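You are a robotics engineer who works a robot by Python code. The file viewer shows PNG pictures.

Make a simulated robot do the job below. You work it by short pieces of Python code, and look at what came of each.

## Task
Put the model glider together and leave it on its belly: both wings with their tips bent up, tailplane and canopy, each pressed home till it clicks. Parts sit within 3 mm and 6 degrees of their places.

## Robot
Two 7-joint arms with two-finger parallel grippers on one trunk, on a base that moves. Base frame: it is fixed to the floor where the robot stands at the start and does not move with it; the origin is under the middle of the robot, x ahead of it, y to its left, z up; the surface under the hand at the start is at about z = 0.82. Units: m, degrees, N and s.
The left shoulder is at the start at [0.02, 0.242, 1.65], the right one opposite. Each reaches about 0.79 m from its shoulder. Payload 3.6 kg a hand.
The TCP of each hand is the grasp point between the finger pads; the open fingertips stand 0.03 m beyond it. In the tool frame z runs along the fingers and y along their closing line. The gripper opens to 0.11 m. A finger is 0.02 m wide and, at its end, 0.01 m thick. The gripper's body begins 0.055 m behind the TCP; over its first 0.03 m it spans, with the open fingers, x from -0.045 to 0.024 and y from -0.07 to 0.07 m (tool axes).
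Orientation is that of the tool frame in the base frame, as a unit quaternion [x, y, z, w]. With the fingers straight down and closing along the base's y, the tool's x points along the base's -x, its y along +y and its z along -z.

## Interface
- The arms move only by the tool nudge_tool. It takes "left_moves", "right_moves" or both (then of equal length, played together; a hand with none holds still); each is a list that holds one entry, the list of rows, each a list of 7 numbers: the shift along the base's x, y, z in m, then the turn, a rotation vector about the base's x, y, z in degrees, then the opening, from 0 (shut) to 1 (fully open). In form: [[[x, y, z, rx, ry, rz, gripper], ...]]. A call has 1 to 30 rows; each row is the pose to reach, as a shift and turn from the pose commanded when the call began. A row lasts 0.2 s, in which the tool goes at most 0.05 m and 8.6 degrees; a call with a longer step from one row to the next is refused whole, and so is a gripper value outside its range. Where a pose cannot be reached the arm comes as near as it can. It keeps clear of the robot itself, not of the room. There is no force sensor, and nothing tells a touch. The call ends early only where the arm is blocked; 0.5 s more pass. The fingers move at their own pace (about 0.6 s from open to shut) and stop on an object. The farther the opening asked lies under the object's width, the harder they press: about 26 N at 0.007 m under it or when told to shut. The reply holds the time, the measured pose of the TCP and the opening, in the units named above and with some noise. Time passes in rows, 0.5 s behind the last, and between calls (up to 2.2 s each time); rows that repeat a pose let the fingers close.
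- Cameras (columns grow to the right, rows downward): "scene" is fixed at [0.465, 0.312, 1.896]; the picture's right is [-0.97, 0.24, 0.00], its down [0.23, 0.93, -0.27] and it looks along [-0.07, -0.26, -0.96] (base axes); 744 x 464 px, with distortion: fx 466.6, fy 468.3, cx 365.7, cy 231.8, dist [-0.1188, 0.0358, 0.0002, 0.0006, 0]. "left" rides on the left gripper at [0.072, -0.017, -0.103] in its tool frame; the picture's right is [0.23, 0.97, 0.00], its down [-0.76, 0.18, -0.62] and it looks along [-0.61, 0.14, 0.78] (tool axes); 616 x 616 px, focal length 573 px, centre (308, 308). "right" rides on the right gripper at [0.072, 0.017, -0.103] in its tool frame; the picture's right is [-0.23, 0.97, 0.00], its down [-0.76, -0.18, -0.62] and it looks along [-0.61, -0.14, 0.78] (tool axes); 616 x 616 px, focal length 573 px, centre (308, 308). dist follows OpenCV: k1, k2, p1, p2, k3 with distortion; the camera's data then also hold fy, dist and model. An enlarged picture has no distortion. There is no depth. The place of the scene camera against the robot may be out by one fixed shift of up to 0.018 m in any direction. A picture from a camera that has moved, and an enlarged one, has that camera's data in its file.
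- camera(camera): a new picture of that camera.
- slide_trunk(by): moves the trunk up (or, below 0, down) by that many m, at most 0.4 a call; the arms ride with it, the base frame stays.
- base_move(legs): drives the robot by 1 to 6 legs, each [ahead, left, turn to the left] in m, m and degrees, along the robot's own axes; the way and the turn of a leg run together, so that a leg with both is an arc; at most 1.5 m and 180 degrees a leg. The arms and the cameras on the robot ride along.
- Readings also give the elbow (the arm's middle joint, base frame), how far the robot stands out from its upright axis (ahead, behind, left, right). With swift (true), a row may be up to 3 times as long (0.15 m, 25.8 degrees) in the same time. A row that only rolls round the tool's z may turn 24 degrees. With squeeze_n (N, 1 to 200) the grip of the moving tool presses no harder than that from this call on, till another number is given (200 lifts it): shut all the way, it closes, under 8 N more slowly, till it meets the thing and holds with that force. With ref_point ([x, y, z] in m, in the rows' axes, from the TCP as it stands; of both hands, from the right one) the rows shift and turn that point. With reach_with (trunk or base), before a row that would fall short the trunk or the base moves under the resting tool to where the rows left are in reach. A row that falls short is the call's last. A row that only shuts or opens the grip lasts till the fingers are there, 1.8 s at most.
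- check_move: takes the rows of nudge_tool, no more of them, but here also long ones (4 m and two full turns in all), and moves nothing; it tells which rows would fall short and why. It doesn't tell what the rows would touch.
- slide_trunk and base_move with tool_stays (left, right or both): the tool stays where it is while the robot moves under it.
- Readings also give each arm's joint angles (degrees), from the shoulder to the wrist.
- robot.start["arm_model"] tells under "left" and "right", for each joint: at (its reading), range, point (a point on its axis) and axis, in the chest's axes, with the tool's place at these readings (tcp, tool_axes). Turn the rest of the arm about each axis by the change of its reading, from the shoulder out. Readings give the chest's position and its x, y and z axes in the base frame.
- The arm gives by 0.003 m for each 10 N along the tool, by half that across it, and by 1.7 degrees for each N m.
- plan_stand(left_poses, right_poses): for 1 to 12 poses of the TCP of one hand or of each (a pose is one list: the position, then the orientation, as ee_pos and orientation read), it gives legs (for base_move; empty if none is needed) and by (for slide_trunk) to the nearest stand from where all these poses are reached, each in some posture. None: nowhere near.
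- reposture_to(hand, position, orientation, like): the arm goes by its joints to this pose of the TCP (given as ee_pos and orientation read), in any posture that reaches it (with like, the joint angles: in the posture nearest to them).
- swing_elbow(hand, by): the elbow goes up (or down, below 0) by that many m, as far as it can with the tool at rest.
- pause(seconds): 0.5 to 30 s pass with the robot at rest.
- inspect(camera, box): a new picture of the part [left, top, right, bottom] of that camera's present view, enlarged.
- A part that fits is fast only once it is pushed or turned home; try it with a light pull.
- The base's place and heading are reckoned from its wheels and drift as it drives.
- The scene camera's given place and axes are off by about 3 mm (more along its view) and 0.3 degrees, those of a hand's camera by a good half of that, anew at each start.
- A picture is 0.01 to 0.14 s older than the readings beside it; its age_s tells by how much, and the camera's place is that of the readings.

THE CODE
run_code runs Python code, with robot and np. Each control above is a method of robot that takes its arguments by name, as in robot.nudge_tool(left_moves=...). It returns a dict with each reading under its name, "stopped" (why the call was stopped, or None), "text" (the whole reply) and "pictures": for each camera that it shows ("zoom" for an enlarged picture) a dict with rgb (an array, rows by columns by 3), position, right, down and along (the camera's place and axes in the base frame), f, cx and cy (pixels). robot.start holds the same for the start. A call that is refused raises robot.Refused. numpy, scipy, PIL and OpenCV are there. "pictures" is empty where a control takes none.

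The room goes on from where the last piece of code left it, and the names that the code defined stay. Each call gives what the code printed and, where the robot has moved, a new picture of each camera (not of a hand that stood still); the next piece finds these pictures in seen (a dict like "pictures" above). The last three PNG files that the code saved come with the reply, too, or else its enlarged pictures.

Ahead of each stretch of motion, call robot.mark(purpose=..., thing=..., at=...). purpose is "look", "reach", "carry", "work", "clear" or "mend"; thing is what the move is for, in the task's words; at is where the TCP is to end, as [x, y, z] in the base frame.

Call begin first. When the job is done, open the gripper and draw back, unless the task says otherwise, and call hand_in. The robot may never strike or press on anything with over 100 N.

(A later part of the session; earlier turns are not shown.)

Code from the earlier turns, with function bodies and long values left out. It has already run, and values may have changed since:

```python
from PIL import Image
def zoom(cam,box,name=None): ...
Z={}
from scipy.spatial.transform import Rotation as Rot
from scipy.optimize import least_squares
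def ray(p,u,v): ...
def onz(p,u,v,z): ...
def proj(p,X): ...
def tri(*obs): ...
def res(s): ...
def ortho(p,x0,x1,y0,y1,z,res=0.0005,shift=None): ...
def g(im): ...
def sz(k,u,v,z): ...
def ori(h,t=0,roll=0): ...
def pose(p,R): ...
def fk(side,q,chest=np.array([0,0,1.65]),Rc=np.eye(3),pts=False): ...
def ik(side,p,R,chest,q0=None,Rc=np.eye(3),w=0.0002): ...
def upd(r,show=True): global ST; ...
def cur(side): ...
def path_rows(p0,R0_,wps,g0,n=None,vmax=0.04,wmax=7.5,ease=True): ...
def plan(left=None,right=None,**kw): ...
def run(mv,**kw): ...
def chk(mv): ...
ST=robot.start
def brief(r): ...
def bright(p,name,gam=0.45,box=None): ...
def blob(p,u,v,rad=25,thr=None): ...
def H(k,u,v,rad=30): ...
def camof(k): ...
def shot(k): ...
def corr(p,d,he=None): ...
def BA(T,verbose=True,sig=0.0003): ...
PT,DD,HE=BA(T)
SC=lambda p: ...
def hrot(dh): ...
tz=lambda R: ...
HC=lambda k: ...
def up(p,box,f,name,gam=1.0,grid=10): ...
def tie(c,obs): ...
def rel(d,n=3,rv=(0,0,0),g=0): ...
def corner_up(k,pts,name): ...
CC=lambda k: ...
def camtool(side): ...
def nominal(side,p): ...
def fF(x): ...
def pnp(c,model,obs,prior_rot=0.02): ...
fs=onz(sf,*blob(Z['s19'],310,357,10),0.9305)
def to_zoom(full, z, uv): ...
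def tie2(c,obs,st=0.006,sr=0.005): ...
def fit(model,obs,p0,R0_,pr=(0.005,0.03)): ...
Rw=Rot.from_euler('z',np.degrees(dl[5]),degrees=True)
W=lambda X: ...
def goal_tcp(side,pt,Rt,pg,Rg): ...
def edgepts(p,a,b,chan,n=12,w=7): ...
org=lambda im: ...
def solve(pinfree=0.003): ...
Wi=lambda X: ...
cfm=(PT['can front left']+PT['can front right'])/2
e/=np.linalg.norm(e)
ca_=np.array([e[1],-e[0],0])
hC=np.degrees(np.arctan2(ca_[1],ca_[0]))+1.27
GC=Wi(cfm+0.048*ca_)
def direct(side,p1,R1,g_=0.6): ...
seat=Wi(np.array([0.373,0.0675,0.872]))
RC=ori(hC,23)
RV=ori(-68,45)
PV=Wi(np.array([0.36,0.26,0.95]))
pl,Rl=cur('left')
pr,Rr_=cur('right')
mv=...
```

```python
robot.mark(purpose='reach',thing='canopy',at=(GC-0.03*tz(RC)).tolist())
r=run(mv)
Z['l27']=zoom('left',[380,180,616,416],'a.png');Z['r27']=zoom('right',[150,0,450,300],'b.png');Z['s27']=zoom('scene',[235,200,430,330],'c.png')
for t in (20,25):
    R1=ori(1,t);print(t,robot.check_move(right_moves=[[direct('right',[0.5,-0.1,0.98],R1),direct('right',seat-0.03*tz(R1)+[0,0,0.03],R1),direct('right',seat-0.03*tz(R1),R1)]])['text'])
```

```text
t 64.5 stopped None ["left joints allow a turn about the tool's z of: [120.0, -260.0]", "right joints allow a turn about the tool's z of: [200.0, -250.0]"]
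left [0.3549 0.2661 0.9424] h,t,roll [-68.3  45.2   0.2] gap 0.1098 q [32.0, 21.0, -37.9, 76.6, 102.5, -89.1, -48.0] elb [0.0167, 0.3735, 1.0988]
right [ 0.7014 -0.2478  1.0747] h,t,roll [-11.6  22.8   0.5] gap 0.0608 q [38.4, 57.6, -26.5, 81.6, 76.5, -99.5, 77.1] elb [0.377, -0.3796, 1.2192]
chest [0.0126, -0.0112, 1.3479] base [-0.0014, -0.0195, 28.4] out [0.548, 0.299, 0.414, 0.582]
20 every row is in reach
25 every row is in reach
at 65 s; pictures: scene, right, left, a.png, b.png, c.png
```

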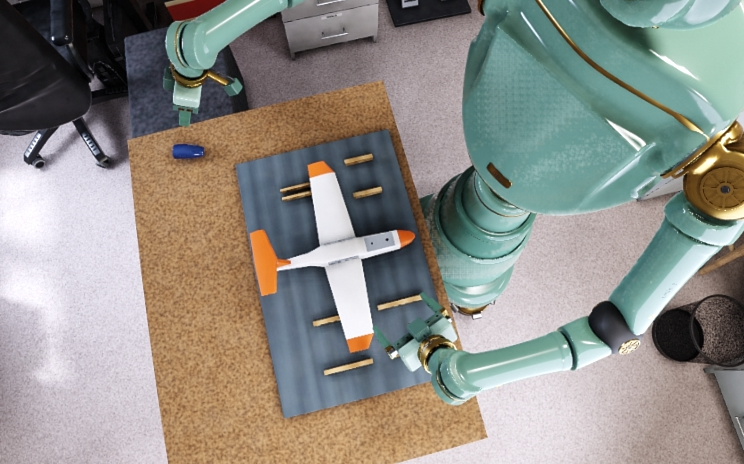

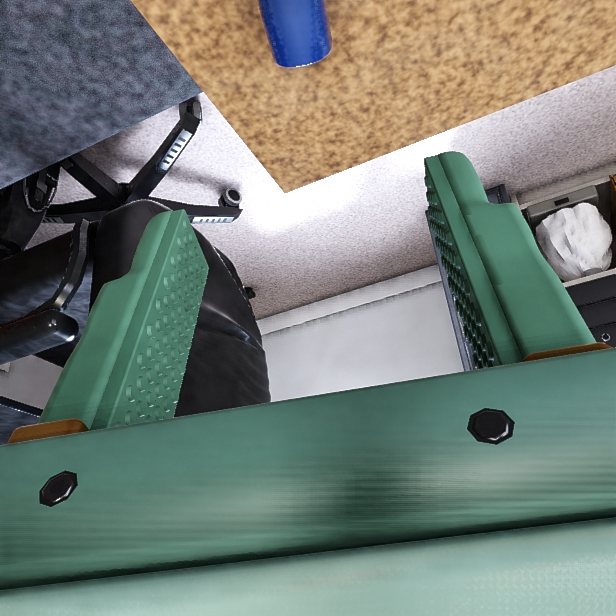

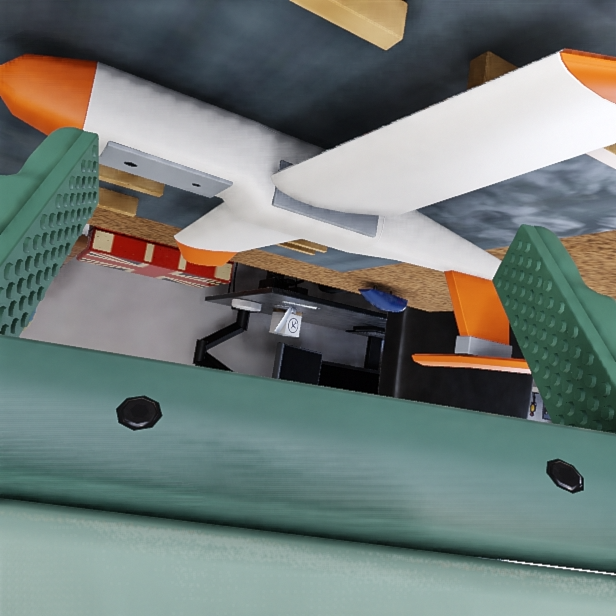

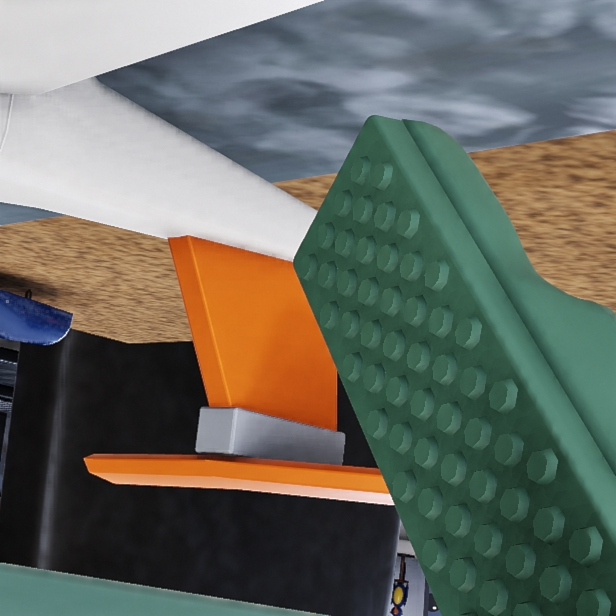

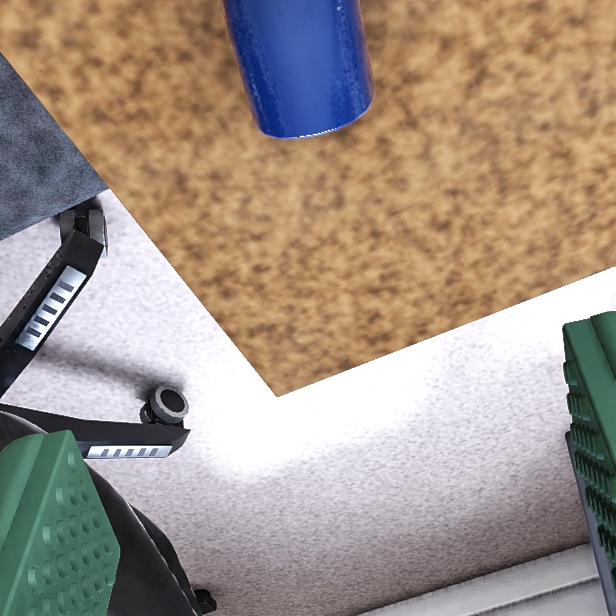

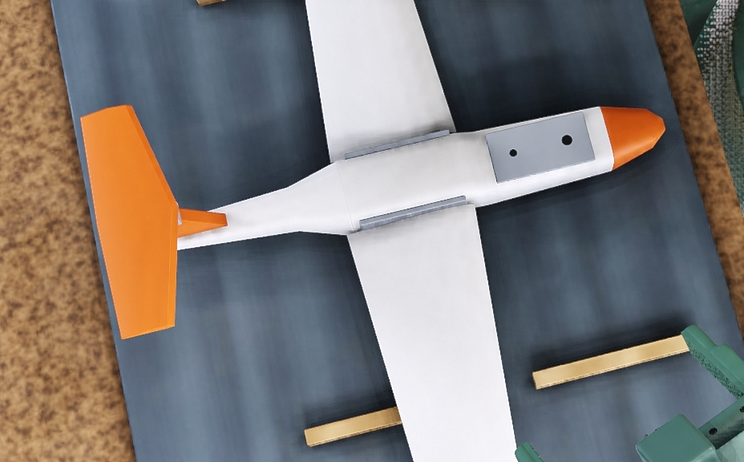

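```python
Z['l27j']=zoom('left',[425,300,528,403],'a.png');Z['l27c']=zoom('left',[335,250,438,353]);up(Z['l27c'],[120,190,460,390],3,'b.png',gam=0.5)
Z['l27n']=zoom('left',[0,30,260,290],'c.png')
```

```text
at 65 s; pictures: a.png, b.png, c.png
```

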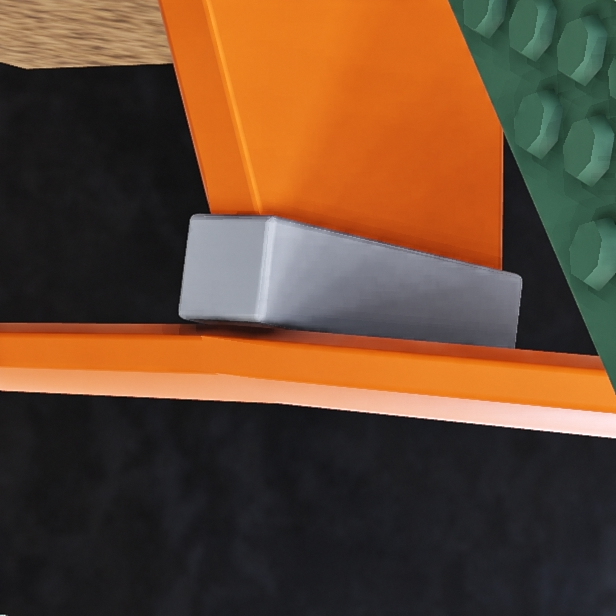

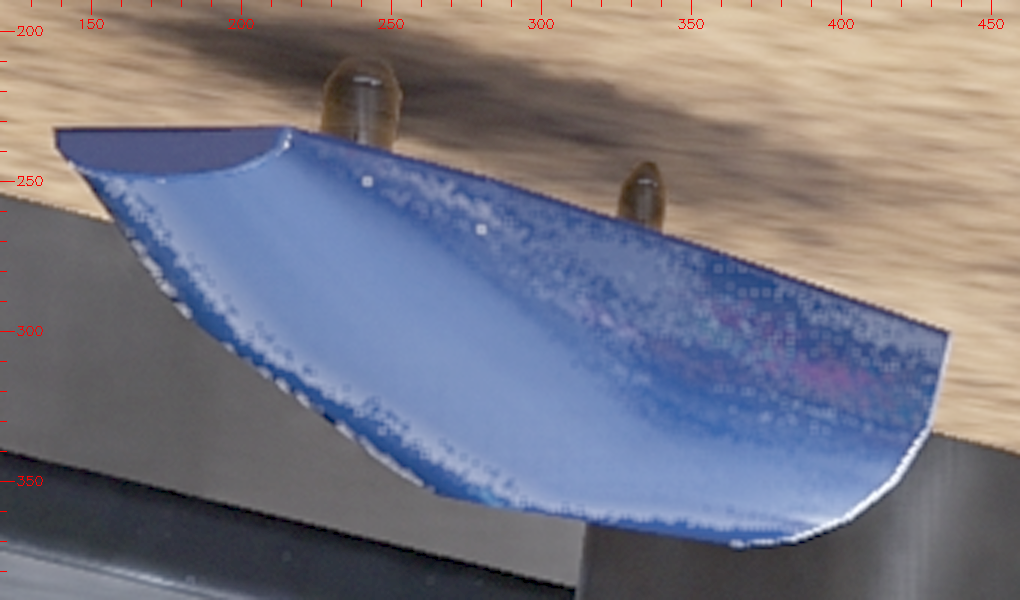

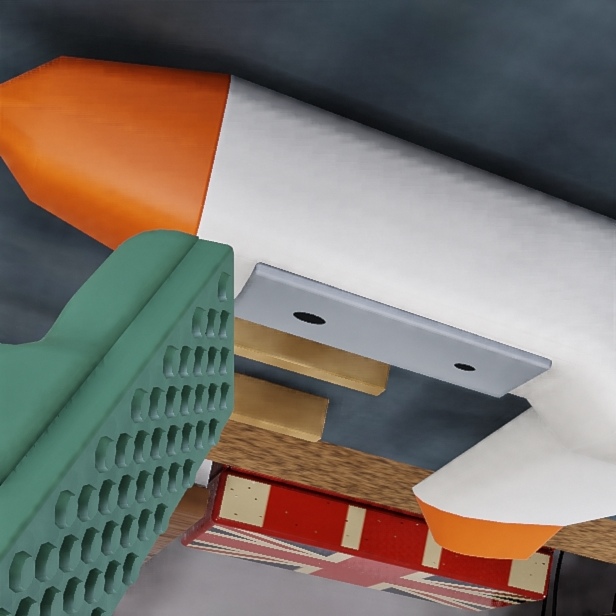

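```python
robot.mark(purpose='reach',thing='canopy',at=(GC-0.03*tz(RC)).tolist())
r=upd(robot.slide_trunk(by=-0.165,tool_stays='left'),False);brief(r);print(r['chest axes'])
Z['r28']=zoom('right',[150,0,500,350],'a.png')
print(robot.check_move(right_moves=[[direct('right',GC-0.03*tz(RC),RC)]])['text'])
```

```text
t 67.7 stopped None []
left [0.3546 0.2661 0.9432] h,t,roll [-68.2  45.1   0.3] gap 0.1098 q [46.5, 32.8, -38.8, 107.3, 114.8, -98.7, -15.3] elb [0.0375, 0.4536, 0.9788]
right [ 0.7016 -0.2508  0.9105] h,t,roll [-11.6  22.9   0.5] gap 0.0608 q [36.9, 66.7, -26.2, 91.6, 80.8, -95.7, 81.5] elb [0.389, -0.403, 1.0736]
chest [0.0477, 0.0074, 1.183] base [-0.0014, -0.0195, 28.4] out [0.548, 0.299, 0.472, 0.591]
[[0.8685, 0.4723, -0.1507], [-0.4777, 0.8785, 0.0001], [0.1325, 0.0719, 0.9886]]
every row is in reach
at 68 s; pictures: scene, right, a.png
```

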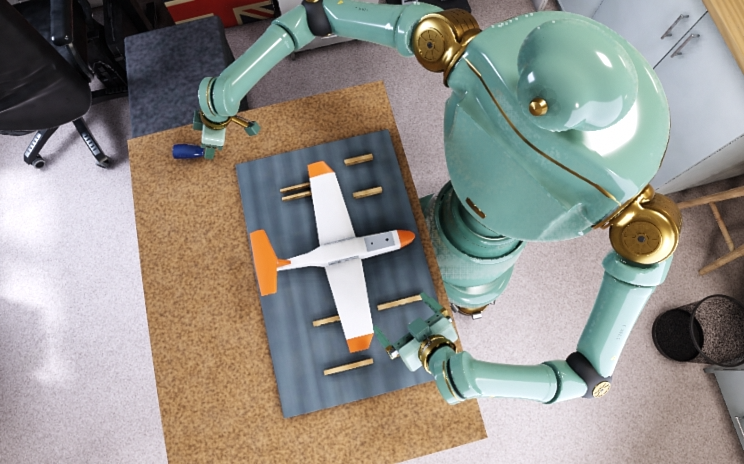

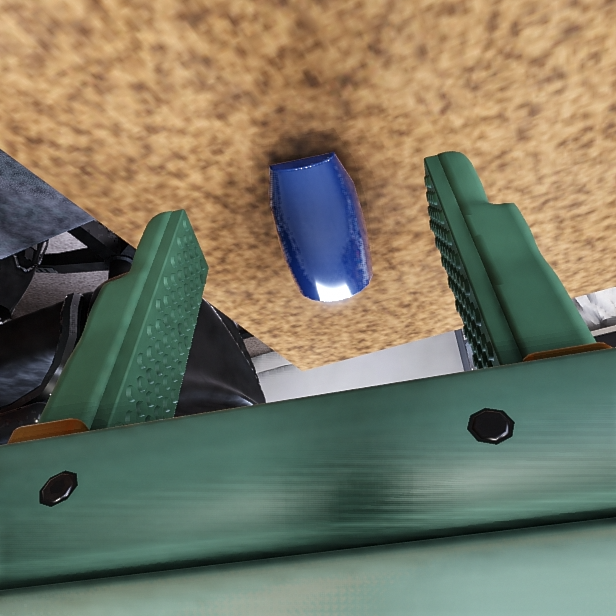

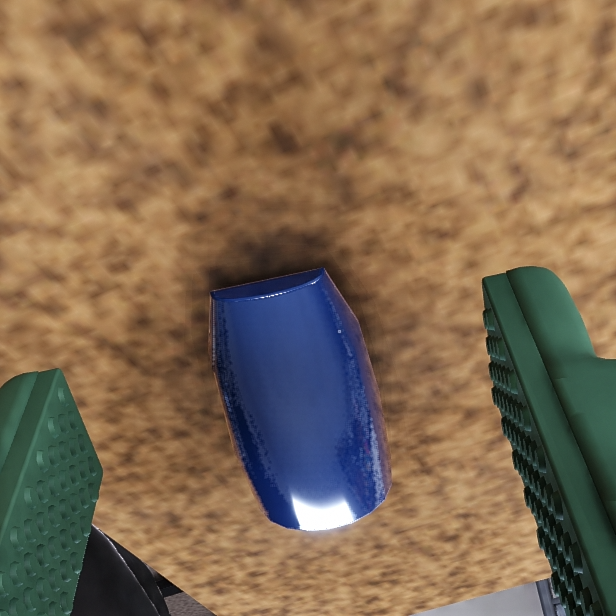

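```python
def Wcam(k,dl_):  # camera in the world frame: the base's drift applied about the same point
    c_=HC(k);q=dict(c_);q['position']=W(c_['position'])
    for a in ('right','down','along'):q[a]=Rw.apply(c_[a])
    return q
s27=SC(Z['s27']);cs=onz(s27,*blob(Z['s27'],513,153,8),0.8693);cb=onz(s27,*blob(Z['s27'],566,140,9),0.8693);print(cs,cb)
zc=Z['l27c']
obs=[(cb,to_zoom(Z['l27n'],zc,(309,318))),(cs,to_zoom(Z['l27n'],zc,(464.5,367))),(PT['can front left'],(217,232)),(PT['can front right'],(138,232)),(PT['can rear left'],(436,301))]
d27=tie2(Wcam('l27c',0),obs[:2],st=0.002,sr=0.003);c27=corr(Wcam('l27c',0),d27)
print([ (proj(c27,X)[0]-uv).round(1) for X,uv in obs[2:]])
def cmodel(x):
    wf,L,wr,a,pl_=x[:5]
    return {'FL':np.array([0,-wf,0]),'FR':np.array([0,wf,0]),'RL':np.array([-L,-wr,0]),'pinF':np.array([-a,0,-pl_]),'pinR':np.array([-a-0.036,0,-pl_])}
c28=Wcam('r28',0)
def fc(x):
    m=cmodel(x);Rm=Rot.from_euler('z',x[8]);P_=lambda k:x[5:8]+Rm.apply(m[k]);o=[]
    ca27=corr(c27,np.r_[0,0,0,x[9:12]]);cb28=corr(c28,np.r_[x[12:15],0,0,0])
    for c_,k,uv,sg in [(CC('l2_can'),'FL',(179,214),2),(CC('l2_can'),'FR',(109,254),2),(CC('l2_can'),'RL',(479,296),2),(CC('l2_can'),'pinF',(226,217),4),
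        (SC(Z['s_can']),'FL',(516,276),3),(SC(Z['s_can']),'FR',(523,187),3),(SC(Z['s_can']),'RL',(210,298),3),
        (ca27,'FR',(138,232),1),(ca27,'FL',(217,232),1),(ca27,'RL',(436,301),1),(ca27,'pinF',(241,210),1),(ca27,'pinR',(336,244),1),(cb28,'FR',(210,292),1),(cb28,'FL',(324,267),1)]:
        X=P_(k);o+=list((proj(c_,X)[0]-uv)/c_['f']*np.linalg.norm(X-c_['position'])/0.0002/sg)
    return np.r_[o,x[9:12]/0.004,x[12:15]/0.002,(x[7]-x[4]-0.8212)/0.001]
sc_=least_squares(fc,np.r_[0.012,0.076,0.016,0.02,0.01,cfm[:2],0.831,np.radians(167.3),np.zeros(6)],x_scale=0.001)
x=sc_.x;print(x[:5]*1000,x[5:8],np.degrees(x[8]),np.degrees(x[9:12]),x[12:]*1000,sc_.fun.round(1))
CM=cmodel(x);xC=x.copy()
```

```text
[0.3844 0.067  0.8693] [0.3487 0.067  0.8693]
tie [ 1.1743 -2.5118  0.0721] [-0.036  -0.002   0.0057] [ 0.1102  0.0393 -0.1152 -0.0382]
[array([6.8, 1.8]), array([7.5, 5.1]), array([ 7.7, -1.9])]
[12.08   75.2698 17.8401 20.8072  9.9574] [ 0.7397 -0.2781  0.8295] 166.5869259087149 [-0.0778  0.0735  0.1479] [-0.1105  2.2096 -0.352 ] [ 0.3  0.4 -0.5 -1.   0.4  1.3 -1.   0.1 -0.7 -0.3 -0.1  0.2  0.7  0.3  0.1  0.5 -0.3 -0.4  0.  -0.4 -0.1  0.4  0.3 -0.  -0.2 -0.1  0.2  0.1 -0.3  0.3  0.6
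 -0.1  1.1 -0.2 -1.6]
at 68 s; pictures: none, as the robot has not moved
```

```python
Z['r28a']=zoom('right',[140,185,245,290],'a.png');Z['r28b']=zoom('right',[390,130,495,235],'b.png');Z['r28c']=zoom('right',[235,140,405,310],'c.png')
```

```text
at 68 s; pictures: a.png, b.png, c.png
```

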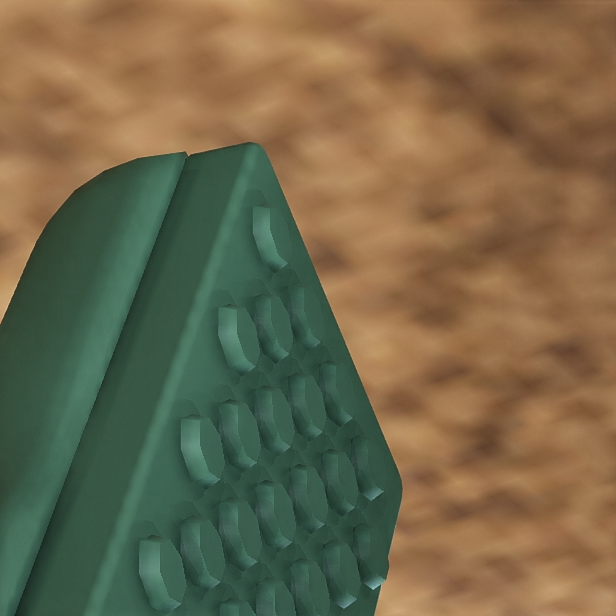

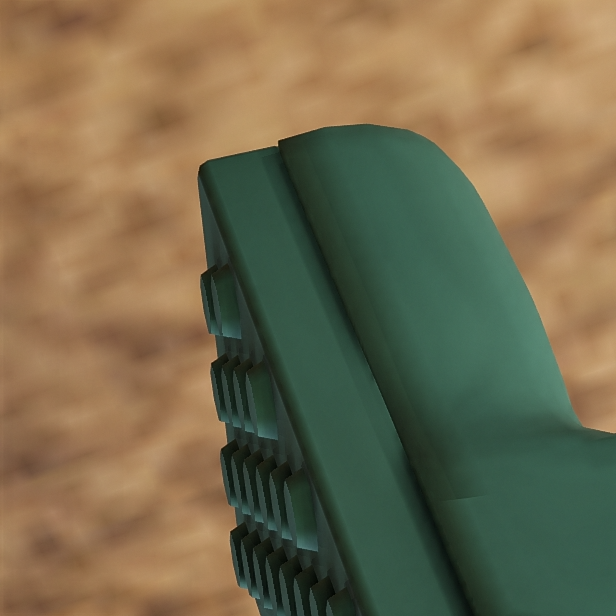

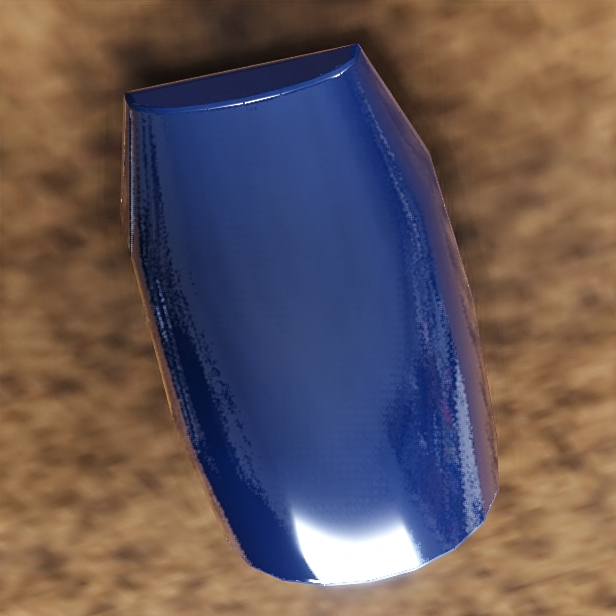

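```python
gp=ST['right_finger_gap']
def ff(x):
    o=[]
    for k,(sx,sy),uv in [('r28a',(1,-1),(260,140)),('r28a',(-1,-1),(404,484)),('r28b',(1,1),(197,163))]:
        n_=corr(nominal('right',Z[k]),np.zeros(6),HE['right']);o+=list((proj(n_,np.array([sx*x[3],sy*(gp/2+x[4]),0.03])+x[:3])[0]-uv)/3)
    return np.r_[o,(x[3]-0.01)/0.0003,(x[4]-0.0006)/0.0002]
sF=least_squares(ff,[0,0,0,0.01,0.0006],x_scale=0.001);print(sF.x*1000,sF.fun.round(1))
nR=corr(nominal('right',Z['r28']),np.zeros(6),HE['right']);Mn=np.array([nR['right'],nR['down'],nR['along']])
tip_cam=Mn@(np.array([0,0,0.03])+sF.x[:3]-nR['position'])
def cam2w(c_,v):return c_['position']+np.array([c_['right'],c_['down'],c_['along']]).T@v
cb28=corr(c28,np.r_[xC[12:15],0,0,0]);tipw=cam2w(cb28,tip_cam);p,R=cur('right');print(tipw,W(p+0.03*tz(R)))
RmC=Rot.from_euler('z',xC[8]);goalw=xC[5:8]+RmC.apply([-0.052,0,-0.0015+0.0039]);D=Rw.inv().apply(goalw-tipw);print(goalw,D)
Rn=ori(np.degrees(xC[8])-180+1.265,23)
pn=p+0.03*tz(R)+D-0.03*tz(Rn);print(pn)
mv=plan(right=[(pn-0.035*tz(Rn)+[-0.005,0,0],Rn,0.52),(pn,Rn,0.48)],vmax=0.025)
if chk(mv): r=run(mv)
Z['r29']=zoom('right',[150,60,500,410],'a.png');Z['l29']=zoom('left',[335,250,438,353],'b.png')
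```

```text
[-2.5267  0.8412  0.5503  9.6045  0.6544] [ 0.1 -0.6 -0.1  0.4 -0.   0.2 -1.3  0.3]
[ 0.7066 -0.2655  0.8833] [ 0.705  -0.2677  0.8833]
[ 0.7902 -0.2901  0.8319] [ 0.0841 -0.0228 -0.0514]
[ 0.7858 -0.2732  0.8591]
CHECK 6 every row is in reach
t 69.6 stopped None ["right joints allow a turn about the tool's z of: [120.0, -230.0]"]
left [0.3547 0.2662 0.942 ] h,t,roll [-68.3  45.2   0.2] gap 0.1098 q [46.5, 32.7, -38.8, 107.2, 114.8, -98.7, -15.4] elb [0.0375, 0.4536, 0.9788]
right [ 0.7866 -0.2717  0.8586] h,t,roll [-12.3  22.8   0.1] gap 0.0532 q [51.7, 50.9, -28.8, 56.1, 68.1, -84.4, 56.8] elb [0.432, -0.3254, 1.0452]
chest [0.048, 0.0076, 1.1829] base [-0.0014, -0.0195, 28.4] out [0.609, 0.299, 0.471, 0.642]
at 70 s; pictures: scene, right, a.png, b.png
```

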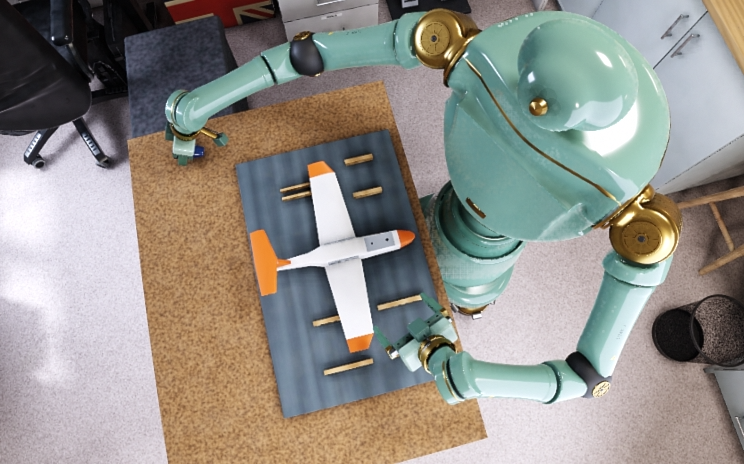

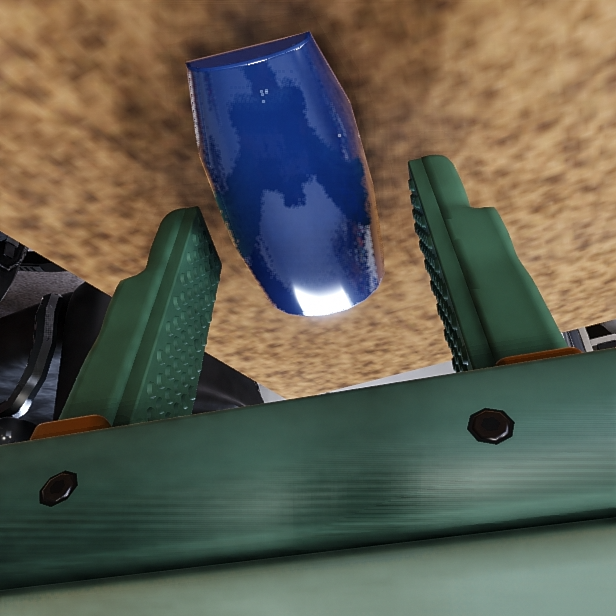

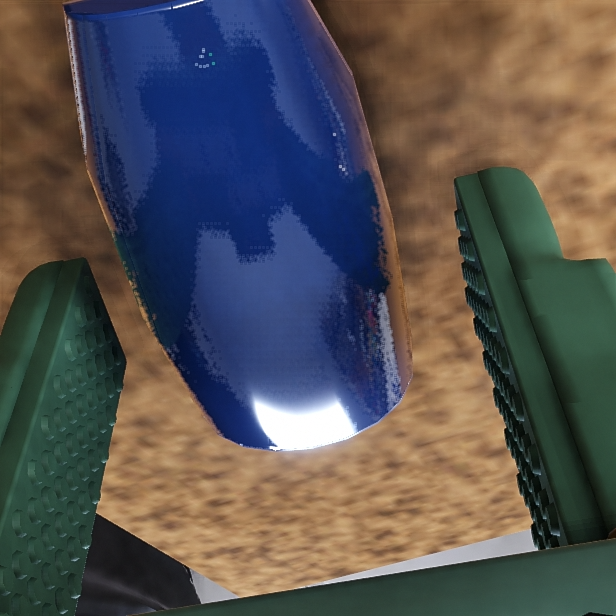

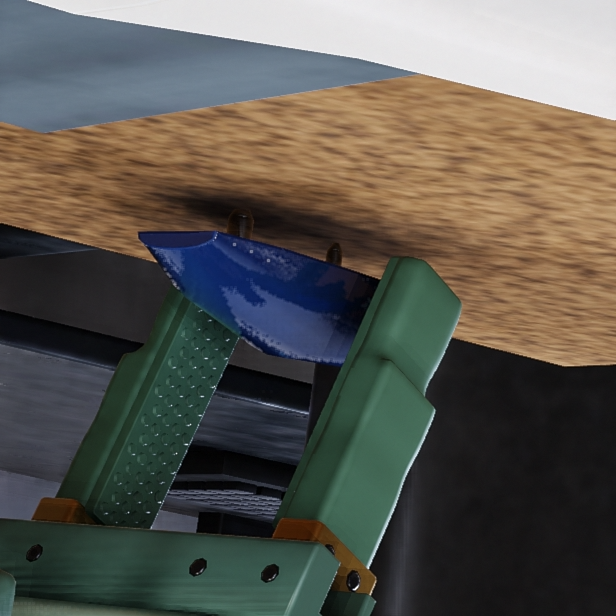

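```python
ca27=corr(c27,np.r_[0,0,0,xC[9:12]])
for dz in (-0.004,-0.0015,0.001):print(dz,proj(ca27,xC[5:8]+RmC.apply([-0.052+0.009,-0.0272,dz])))
Z['r29f']=zoom('right',[160,0,440,280])
c_=Wcam('r29f',0);q=tie2(c_,[(xC[5:8]+RmC.apply(CM['FR']),to_zoom(seen['right'],Z['r29f'],(186.5,62))),(xC[5:8]+RmC.apply(CM['FL']),to_zoom(seen['right'],Z['r29f'],(310,31.5)))],st=0.003,sr=0.003)
print(RmC.inv().apply(cam2w(corr(c_,q),tip_cam)-xC[5:8])*1000)
up(Z['l29'],[330,220,480,340],6,'a.png',gam=0.7)
```

```text
-0.004 [[387.3908 255.3256]]
-0.0015 [[385.9063 265.8045]]
0.001 [[384.4208 276.2915]]
tie [-1.3124  2.3226 -0.0538] [-0.019   0.0156  0.0501] [ 0.0086  0.0808 -0.0052 -0.0836]
[-51.1521  -0.7157   1.9439]
at 70 s; pictures: a.png
```

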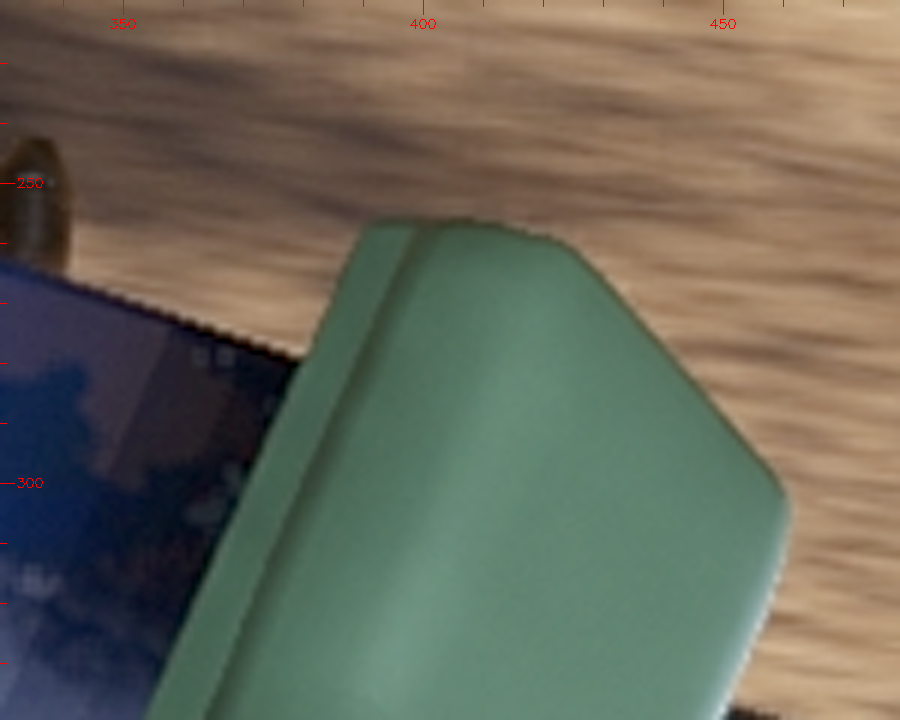

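```python
r=run({'right_moves':[[[0,0,0.0015,0,0,0,0.41],[0,0,0.0015,0,0,0,0.39],[0,0,0.0015,0,0,0,0]]]})
Z['l30']=zoom('left',[335,250,438,353],'b.png');Z['r30']=zoom('right',[150,0,500,350],'a.png')
```

```text
t 70.9 stopped None ["right joints allow a turn about the tool's z of: [120.0, -230.0]"]
left [0.3547 0.2662 0.942 ] h,t,roll [-68.3  45.2   0.2] gap 0.1098 q [46.5, 32.7, -38.8, 107.1, 114.9, -98.7, -15.4] elb [0.0375, 0.4536, 0.9788]
right [ 0.7862 -0.2719  0.8584] h,t,roll [-12.3  23.1   0.1] gap 0.0367 q [51.4, 51.2, -28.8, 57.0, 68.1, -84.5, 57.3] elb [0.4323, -0.327, 1.0473]
chest [0.048, 0.0076, 1.1829] base [-0.0014, -0.0195, 28.4] out [0.607, 0.299, 0.471, 0.641]
at 71 s; pictures: scene, right, b.png, a.png
```

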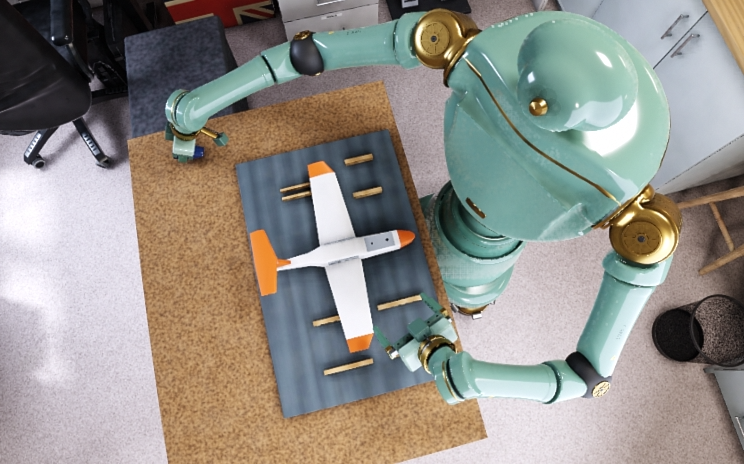

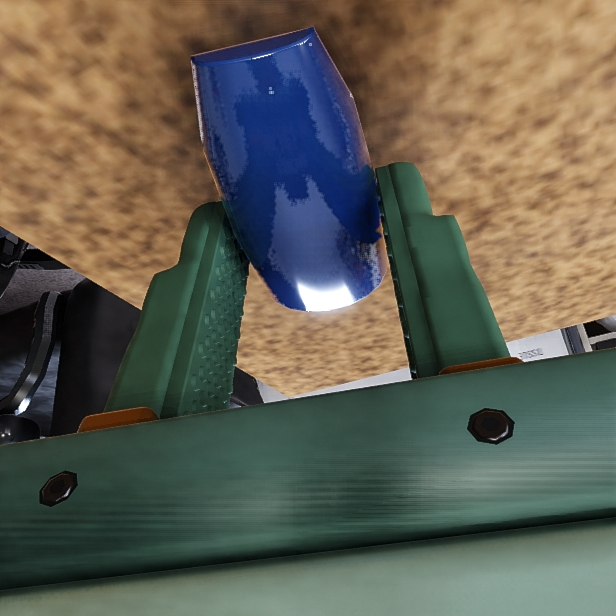

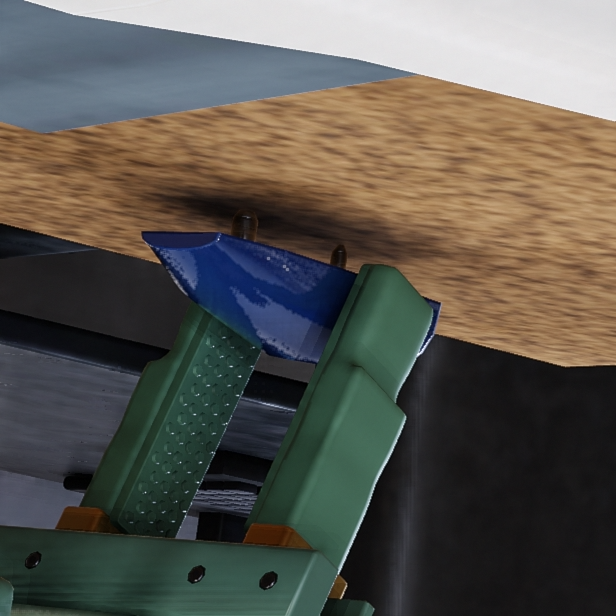

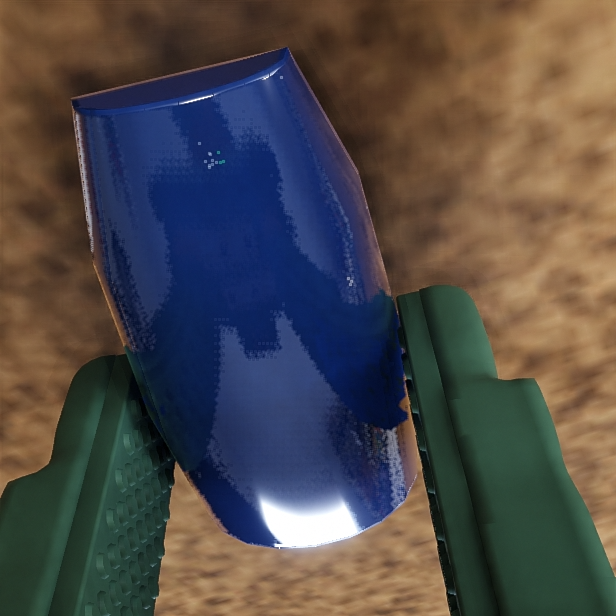

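```python
robot.mark(purpose='carry',thing='canopy',at=[0.365,0.078,0.90])
r=run({'right_moves':[[[0,0,0.004,0,0,0,0],[-0.003,0,0.012,0,0,0,0]]]})
r=upd(robot.slide_trunk(by=0.12,tool_stays='left'),False);brief(r)
Z['r31']=zoom('right',[150,0,500,350],'a.png')
# canopy in the tool frame, from its pose when gripped (1 mm shift on closing)
pg_,Rg_=np.array([0.7864,-0.2718,0.8598]),ori(-12.3,23.0,0.1)
pc_w=xC[5:8]+RmC.apply([0,-0.0009,0]);Rc_w=RmC
off_t=Rg_.inv().apply(Rw.inv().apply(pc_w-(W(pg_)+[-0.001,0.002,0])));print(off_t)
yawF=np.degrees(np.arctan2(*(cb-fs)[[1,0]]));print(yawF)
Rgc=Rot.from_euler('z',179.95,degrees=True);pgc=cb-Rgc.apply(CM['pinF'])+[0,0,0.012]
Rn=(Rw.inv()*Rgc*Rc_w.inv()*Rw)*Rg_;pn=Wi(pgc)-Rn.apply(off_t);print(pgc,pn)
p,R=cur('right')
mv=plan(right=[([0.56,-0.11,0.975],Rot.from_rotvec((Rn*R.inv()).as_rotvec()*0.6)*R,0),(pn+[0.015,-0.015,0.03],Rn,0),(pn,Rn,0)],vmax=0.035)
chk(mv)
```

```text
t 71.8 stopped None ["right joints allow a turn about the tool's z of: [180.0, -230.0]"]
left [0.3547 0.2662 0.9419] h,t,roll [-68.3  45.2   0.2] gap 0.1098 q [46.5, 32.7, -38.8, 107.1, 114.8, -98.7, -15.4] elb [0.0375, 0.4536, 0.9788]
right [ 0.7825 -0.2711  0.8714] h,t,roll [-12.3  23.1   0.1] gap 0.0367 q [50.9, 52.5, -28.2, 60.0, 69.6, -87.1, 59.3] elb [0.4328, -0.3337, 1.0483]
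chest [0.0481, 0.0076, 1.1829] base [-0.0014, -0.0195, 28.4] out [0.604, 0.299, 0.471, 0.639]
t 74.1 stopped None []
left [0.355  0.2678 0.9403] h,t,roll [-68.1  45.1   0.1] gap 0.1098 q [34.2, 24.6, -38.0, 86.5, 105.1, -92.6, -38.4] elb [0.0154, 0.3941, 1.0612]
right [ 0.7816 -0.2715  0.9913] h,t,roll [-12.3  23.1   0.1] gap 0.0367 q [52.2, 41.8, -16.7, 46.6, 56.4, -88.0, 49.8] elb [0.4229, -0.2909, 1.1626]
chest [0.0204, -0.0066, 1.3009] base [-0.0014, -0.0195, 28.4] out [0.604, 0.299, 0.432, 0.64]
[0.047  0.0001 0.0134]
179.9368298624554
[0.3279 0.067  0.8913] [0.3668 0.074  0.9215]
CHECK 17 every row is in reach
at 74 s; pictures: scene, right, a.png
```

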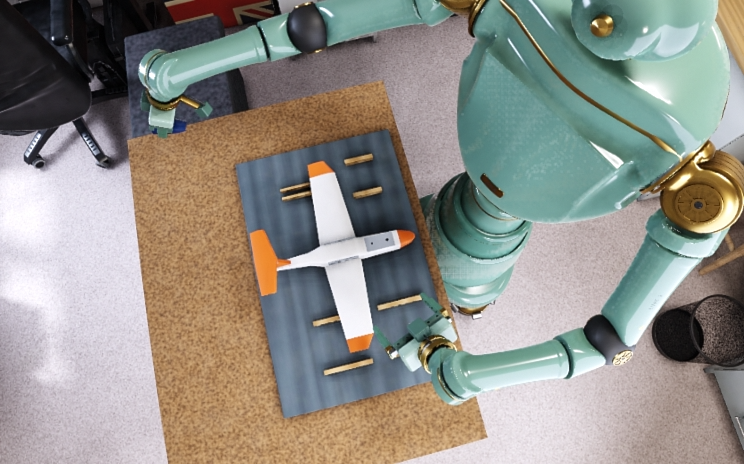

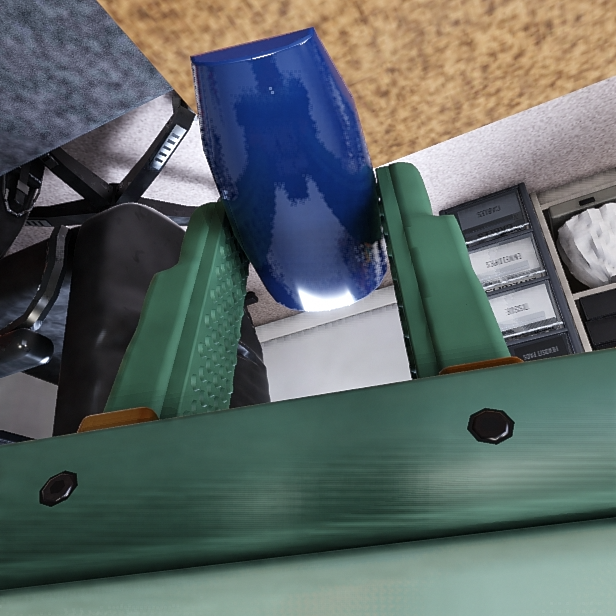

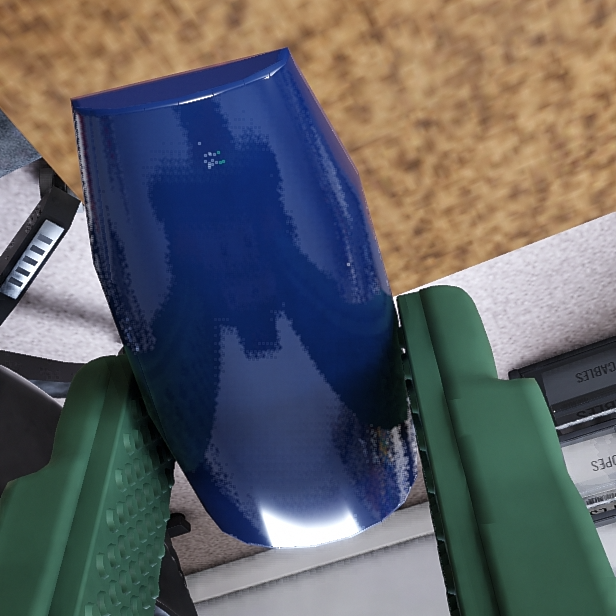

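```python
robot.mark(purpose='carry',thing='canopy',at=pn.tolist())
r=run(mv)
Z['l32']=zoom('left',[90,120,260,290],'a.png');Z['r32']=zoom('right',[130,0,480,350],'b.png');Z['s32']=zoom('scene',[340,205,440,275],'c.png')
```

```text
t 78.0 stopped None ["right joints allow a turn about the tool's z of: [70.0, -340.0]"]
left [0.3556 0.2681 0.9413] h,t,roll [-68.3  45.2   0.2] gap 0.1098 q [34.1, 24.4, -38.0, 86.2, 105.0, -92.5, -38.7] elb [0.0171, 0.3945, 1.0622]
right [0.3662 0.0735 0.924 ] h,t,roll [ 1.3 22.7  0.1] gap 0.0367 q [16.6, 10.2, -47.3, 114.2, 48.5, -140.4, 126.2] elb [0.2493, -0.1998, 1.004]
chest [0.0202, -0.0071, 1.3035] base [-0.0014, -0.0195, 28.4] out [0.525, 0.299, 0.432, 0.345]
at 78 s; pictures: scene, right, a.png, b.png, c.png
```

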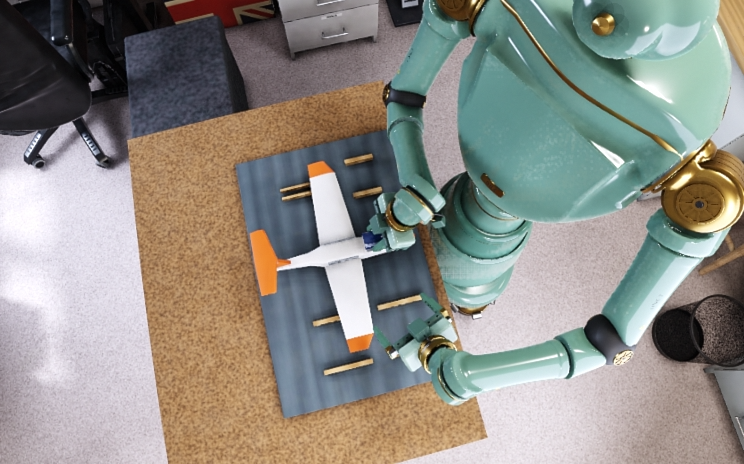

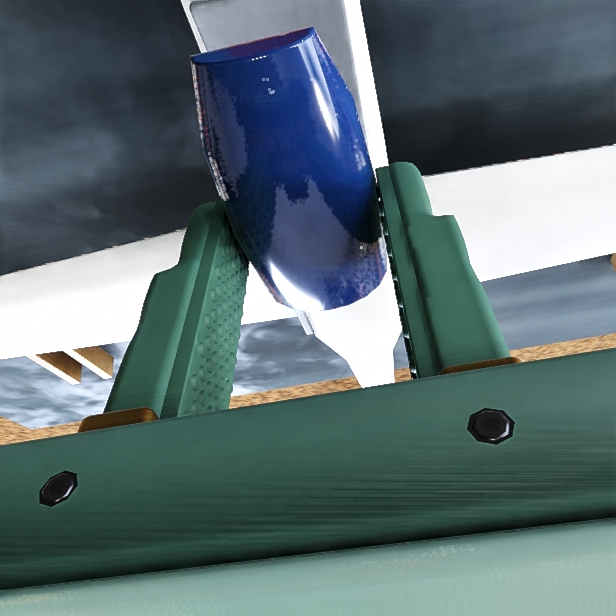

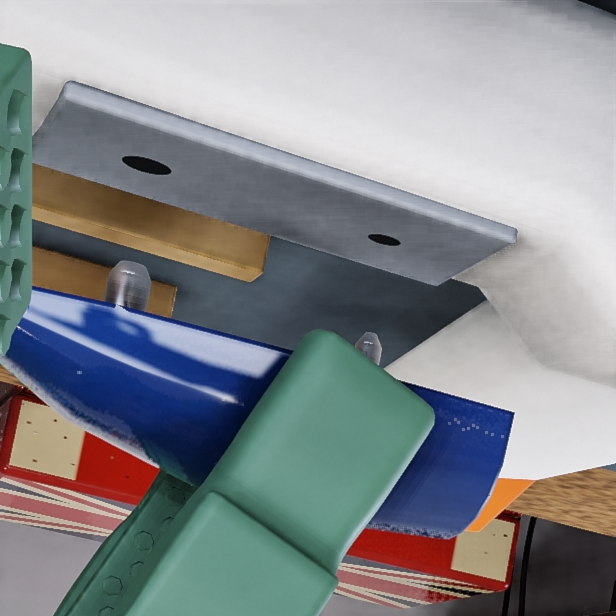

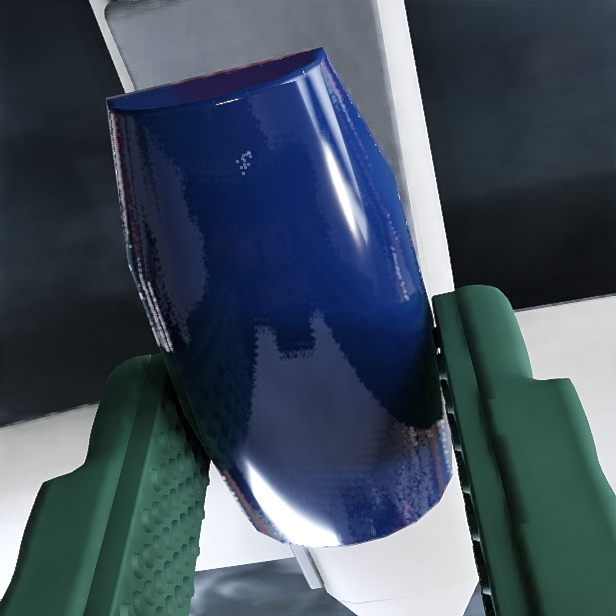

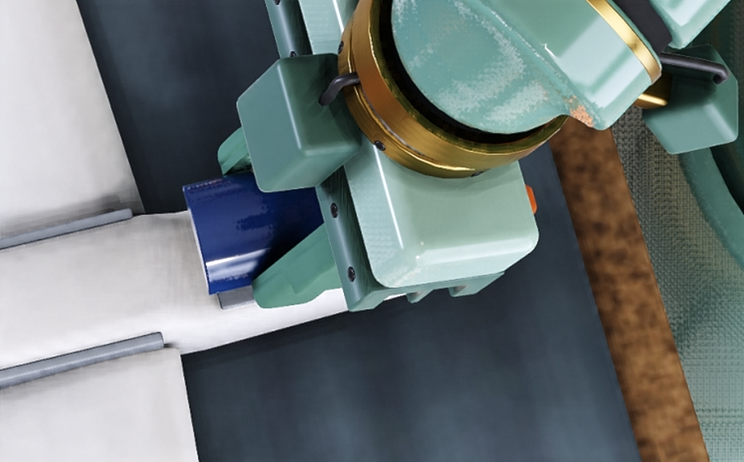

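```python
s27n=SC(Z['s19_nose']);PLc=[onz(s27n,u_,v_,0.869) for u_,v_ in [(198,188),(225,304),(456,250),(427,137)]];print([(q_-[0.3485,0.0675,0.8693])*1000 for q_ in PLc])
Z['r32z']=zoom('right',[170,0,390,220],'a.png');up(Z['s32'],[170,250,270,330],8,'b.png');up(Z['l32'],[90,140,430,380],3,'c.png')
```

```text
[array([ 50.2112, -17.076 ,  -0.3   ]), array([50.8744, 16.7453, -0.3   ]), array([-14.6858,  17.1658,  -0.3   ]), array([-15.1459, -16.0796,  -0.3   ])]
at 78 s; pictures: a.png, b.png, c.png
```

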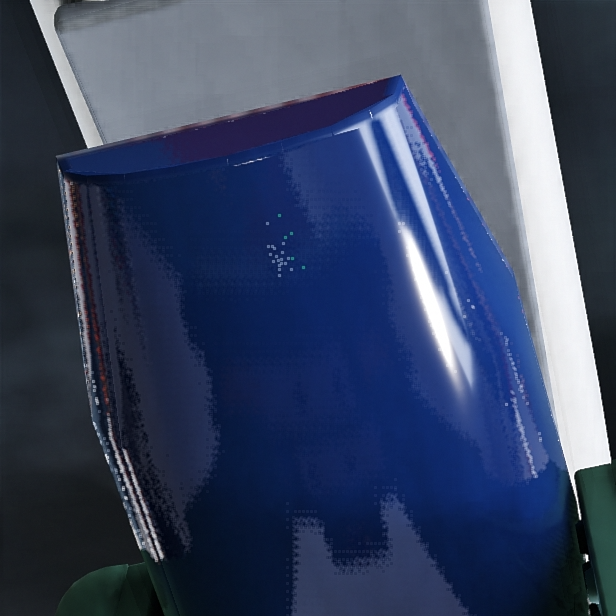

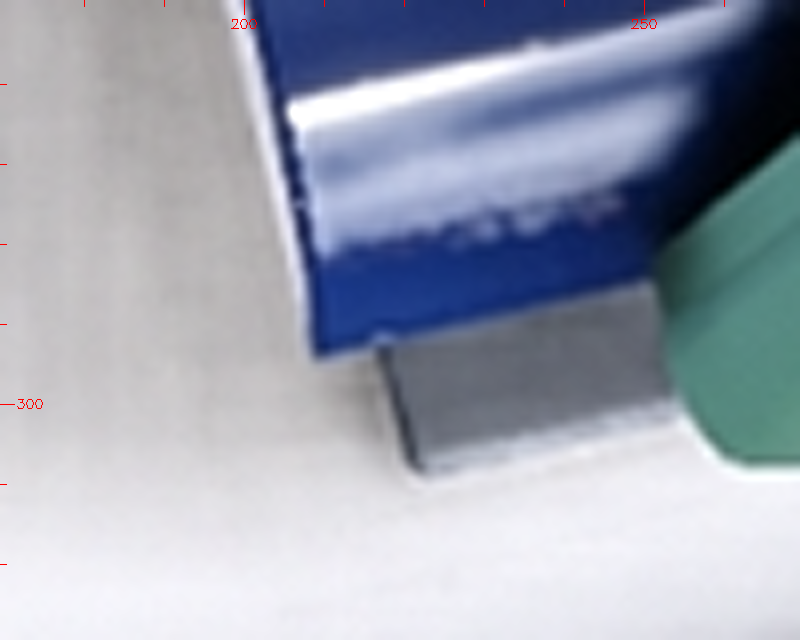

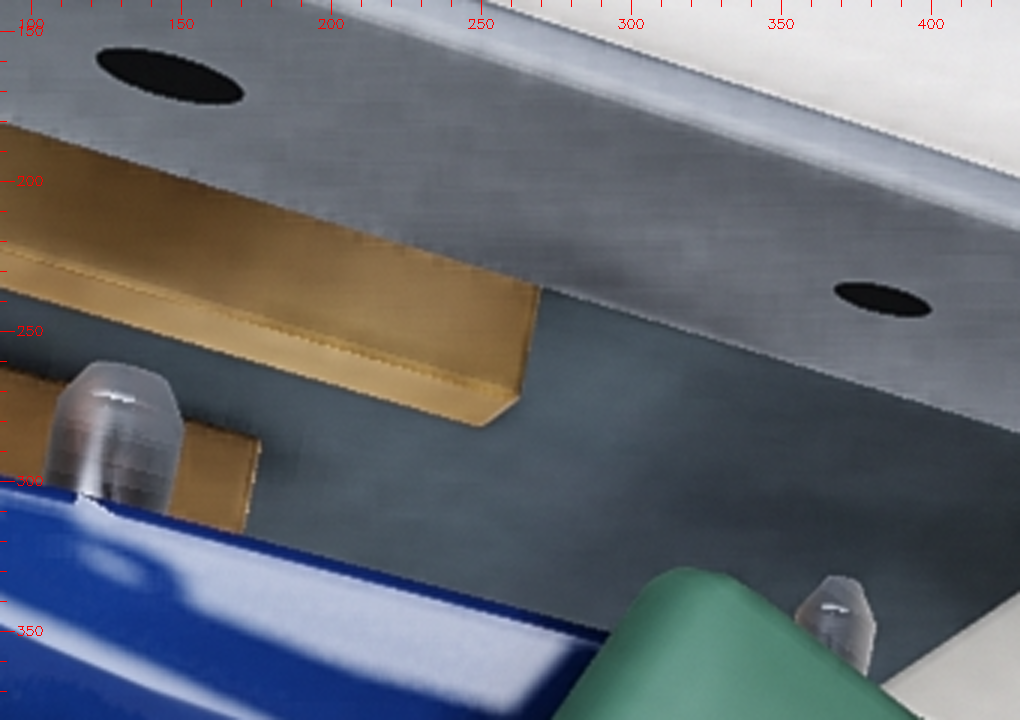

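```python
up(Z['r32z'],[30,0,150,170],5,'a.png');up(Z['r32z'],[450,0,616,400],2,'b.png')
Rf=Rot.from_euler('z',179.95,degrees=True);PLw=lambda a,b:cb+Rf.apply([a,b,-0.0003])
def cfit(kl,obsL,kr,linesR,ks,obsS,p0):
    cl0=Wcam(kl,0);cr0=Wcam(kr,0);s_=SC(Z[ks])
    def f(x):
        Rm=Rot.from_rotvec(x[3:6])*Rgc;P_=lambda k:{'cb':cb,'cs':cs}[k] if k in('cb','cs') else p0+x[:3]+Rm.apply(CM[k]+([0,-x[18],0] if k=='RL' else 0));o=[]
        cl_=corr(cl0,x[6:12]);cr_=corr(cr0,x[12:18])
        for c_,k,uv,sg in [(cl_,)+t for t in obsL]+[(cr_,'FR',(57,156),1),(cr_,'FL',(402,75),1)]+[(s_,)+t for t in obsS]:
            X=P_(k);o+=list((proj(c_,X)[0]-uv)/c_['f']*np.linalg.norm(X-c_['position'])/0.00015/sg)
        for (A,B),pts in linesR:
            a,b=proj(cr_,np.array([A,B]));d=(b-a)/np.linalg.norm(b-a);o+=list(((np.array(pts)-a)@[-d[1],d[0]])/3.0)
        return np.r_[o,x[3:6]/0.012,x[6:9]/0.002,x[9:12]/0.003,x[12:15]/0.003,x[15:18]/0.004,x[18]/0.0007]
    s2=least_squares(f,np.zeros(19),x_scale=0.001);x=s2.x;Rm=Rot.from_rotvec(x[3:6])*Rgc
    print('rot',np.degrees(x[3:6]),'camL',x[6:9]*1000,'camR',x[12:15]*1000,np.degrees(x[15:18]),x[18]*1000,s2.fun[:-16].round(1))
    for k,h in (('pinF',cb),('pinR',cs)):print(k,(p0+x[:3]+Rm.apply(CM[k])-h)*1000)
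    return x
# fuselage frame: +x forward, +y its left (base -y)
lines=[((PLw(0.015,0.0169),PLw(-0.051,0.0169)),[(56,24),(103,144)]),((PLw(0.015,-0.0169),PLw(-0.051,-0.0169)),[(494,2),(538,330)]),((PLw(0.015,0.0169),PLw(0.015,-0.0169)),[(72,2)])]
x=cfit('l32',[('cb',(146.3,165),1),('cs',(383.8,239.3),1),('pinF',(132.5,264.5),1),('pinR',(371.5,333.5),1),('RL',(514,413),2)],'r32z',lines,'s32',[('RL',(208.5,294.5),2)],pgc)
```

```text
rot [0.9092 0.0821 0.4715] camL [ 1.0925  0.1034 -0.0846] camR [ 0.9529 -1.5821 -0.2083] [-0.1561 -0.0636  0.2706] 0.31078126583146515 [ 0.8 -0.2 -0.6  0.1 -0.4  0.  -0.1  0.1  0.8 -0.  -0.1  0.7  0.2 -1.  -0.9 -0.3 -0.4  0.6 -1.6  1.3 -0.6]
pinF [ 1.0374 -1.6089 14.3436]
pinR [ 1.3082 -1.3116 14.2938]
at 78 s; pictures: a.png, b.png
```

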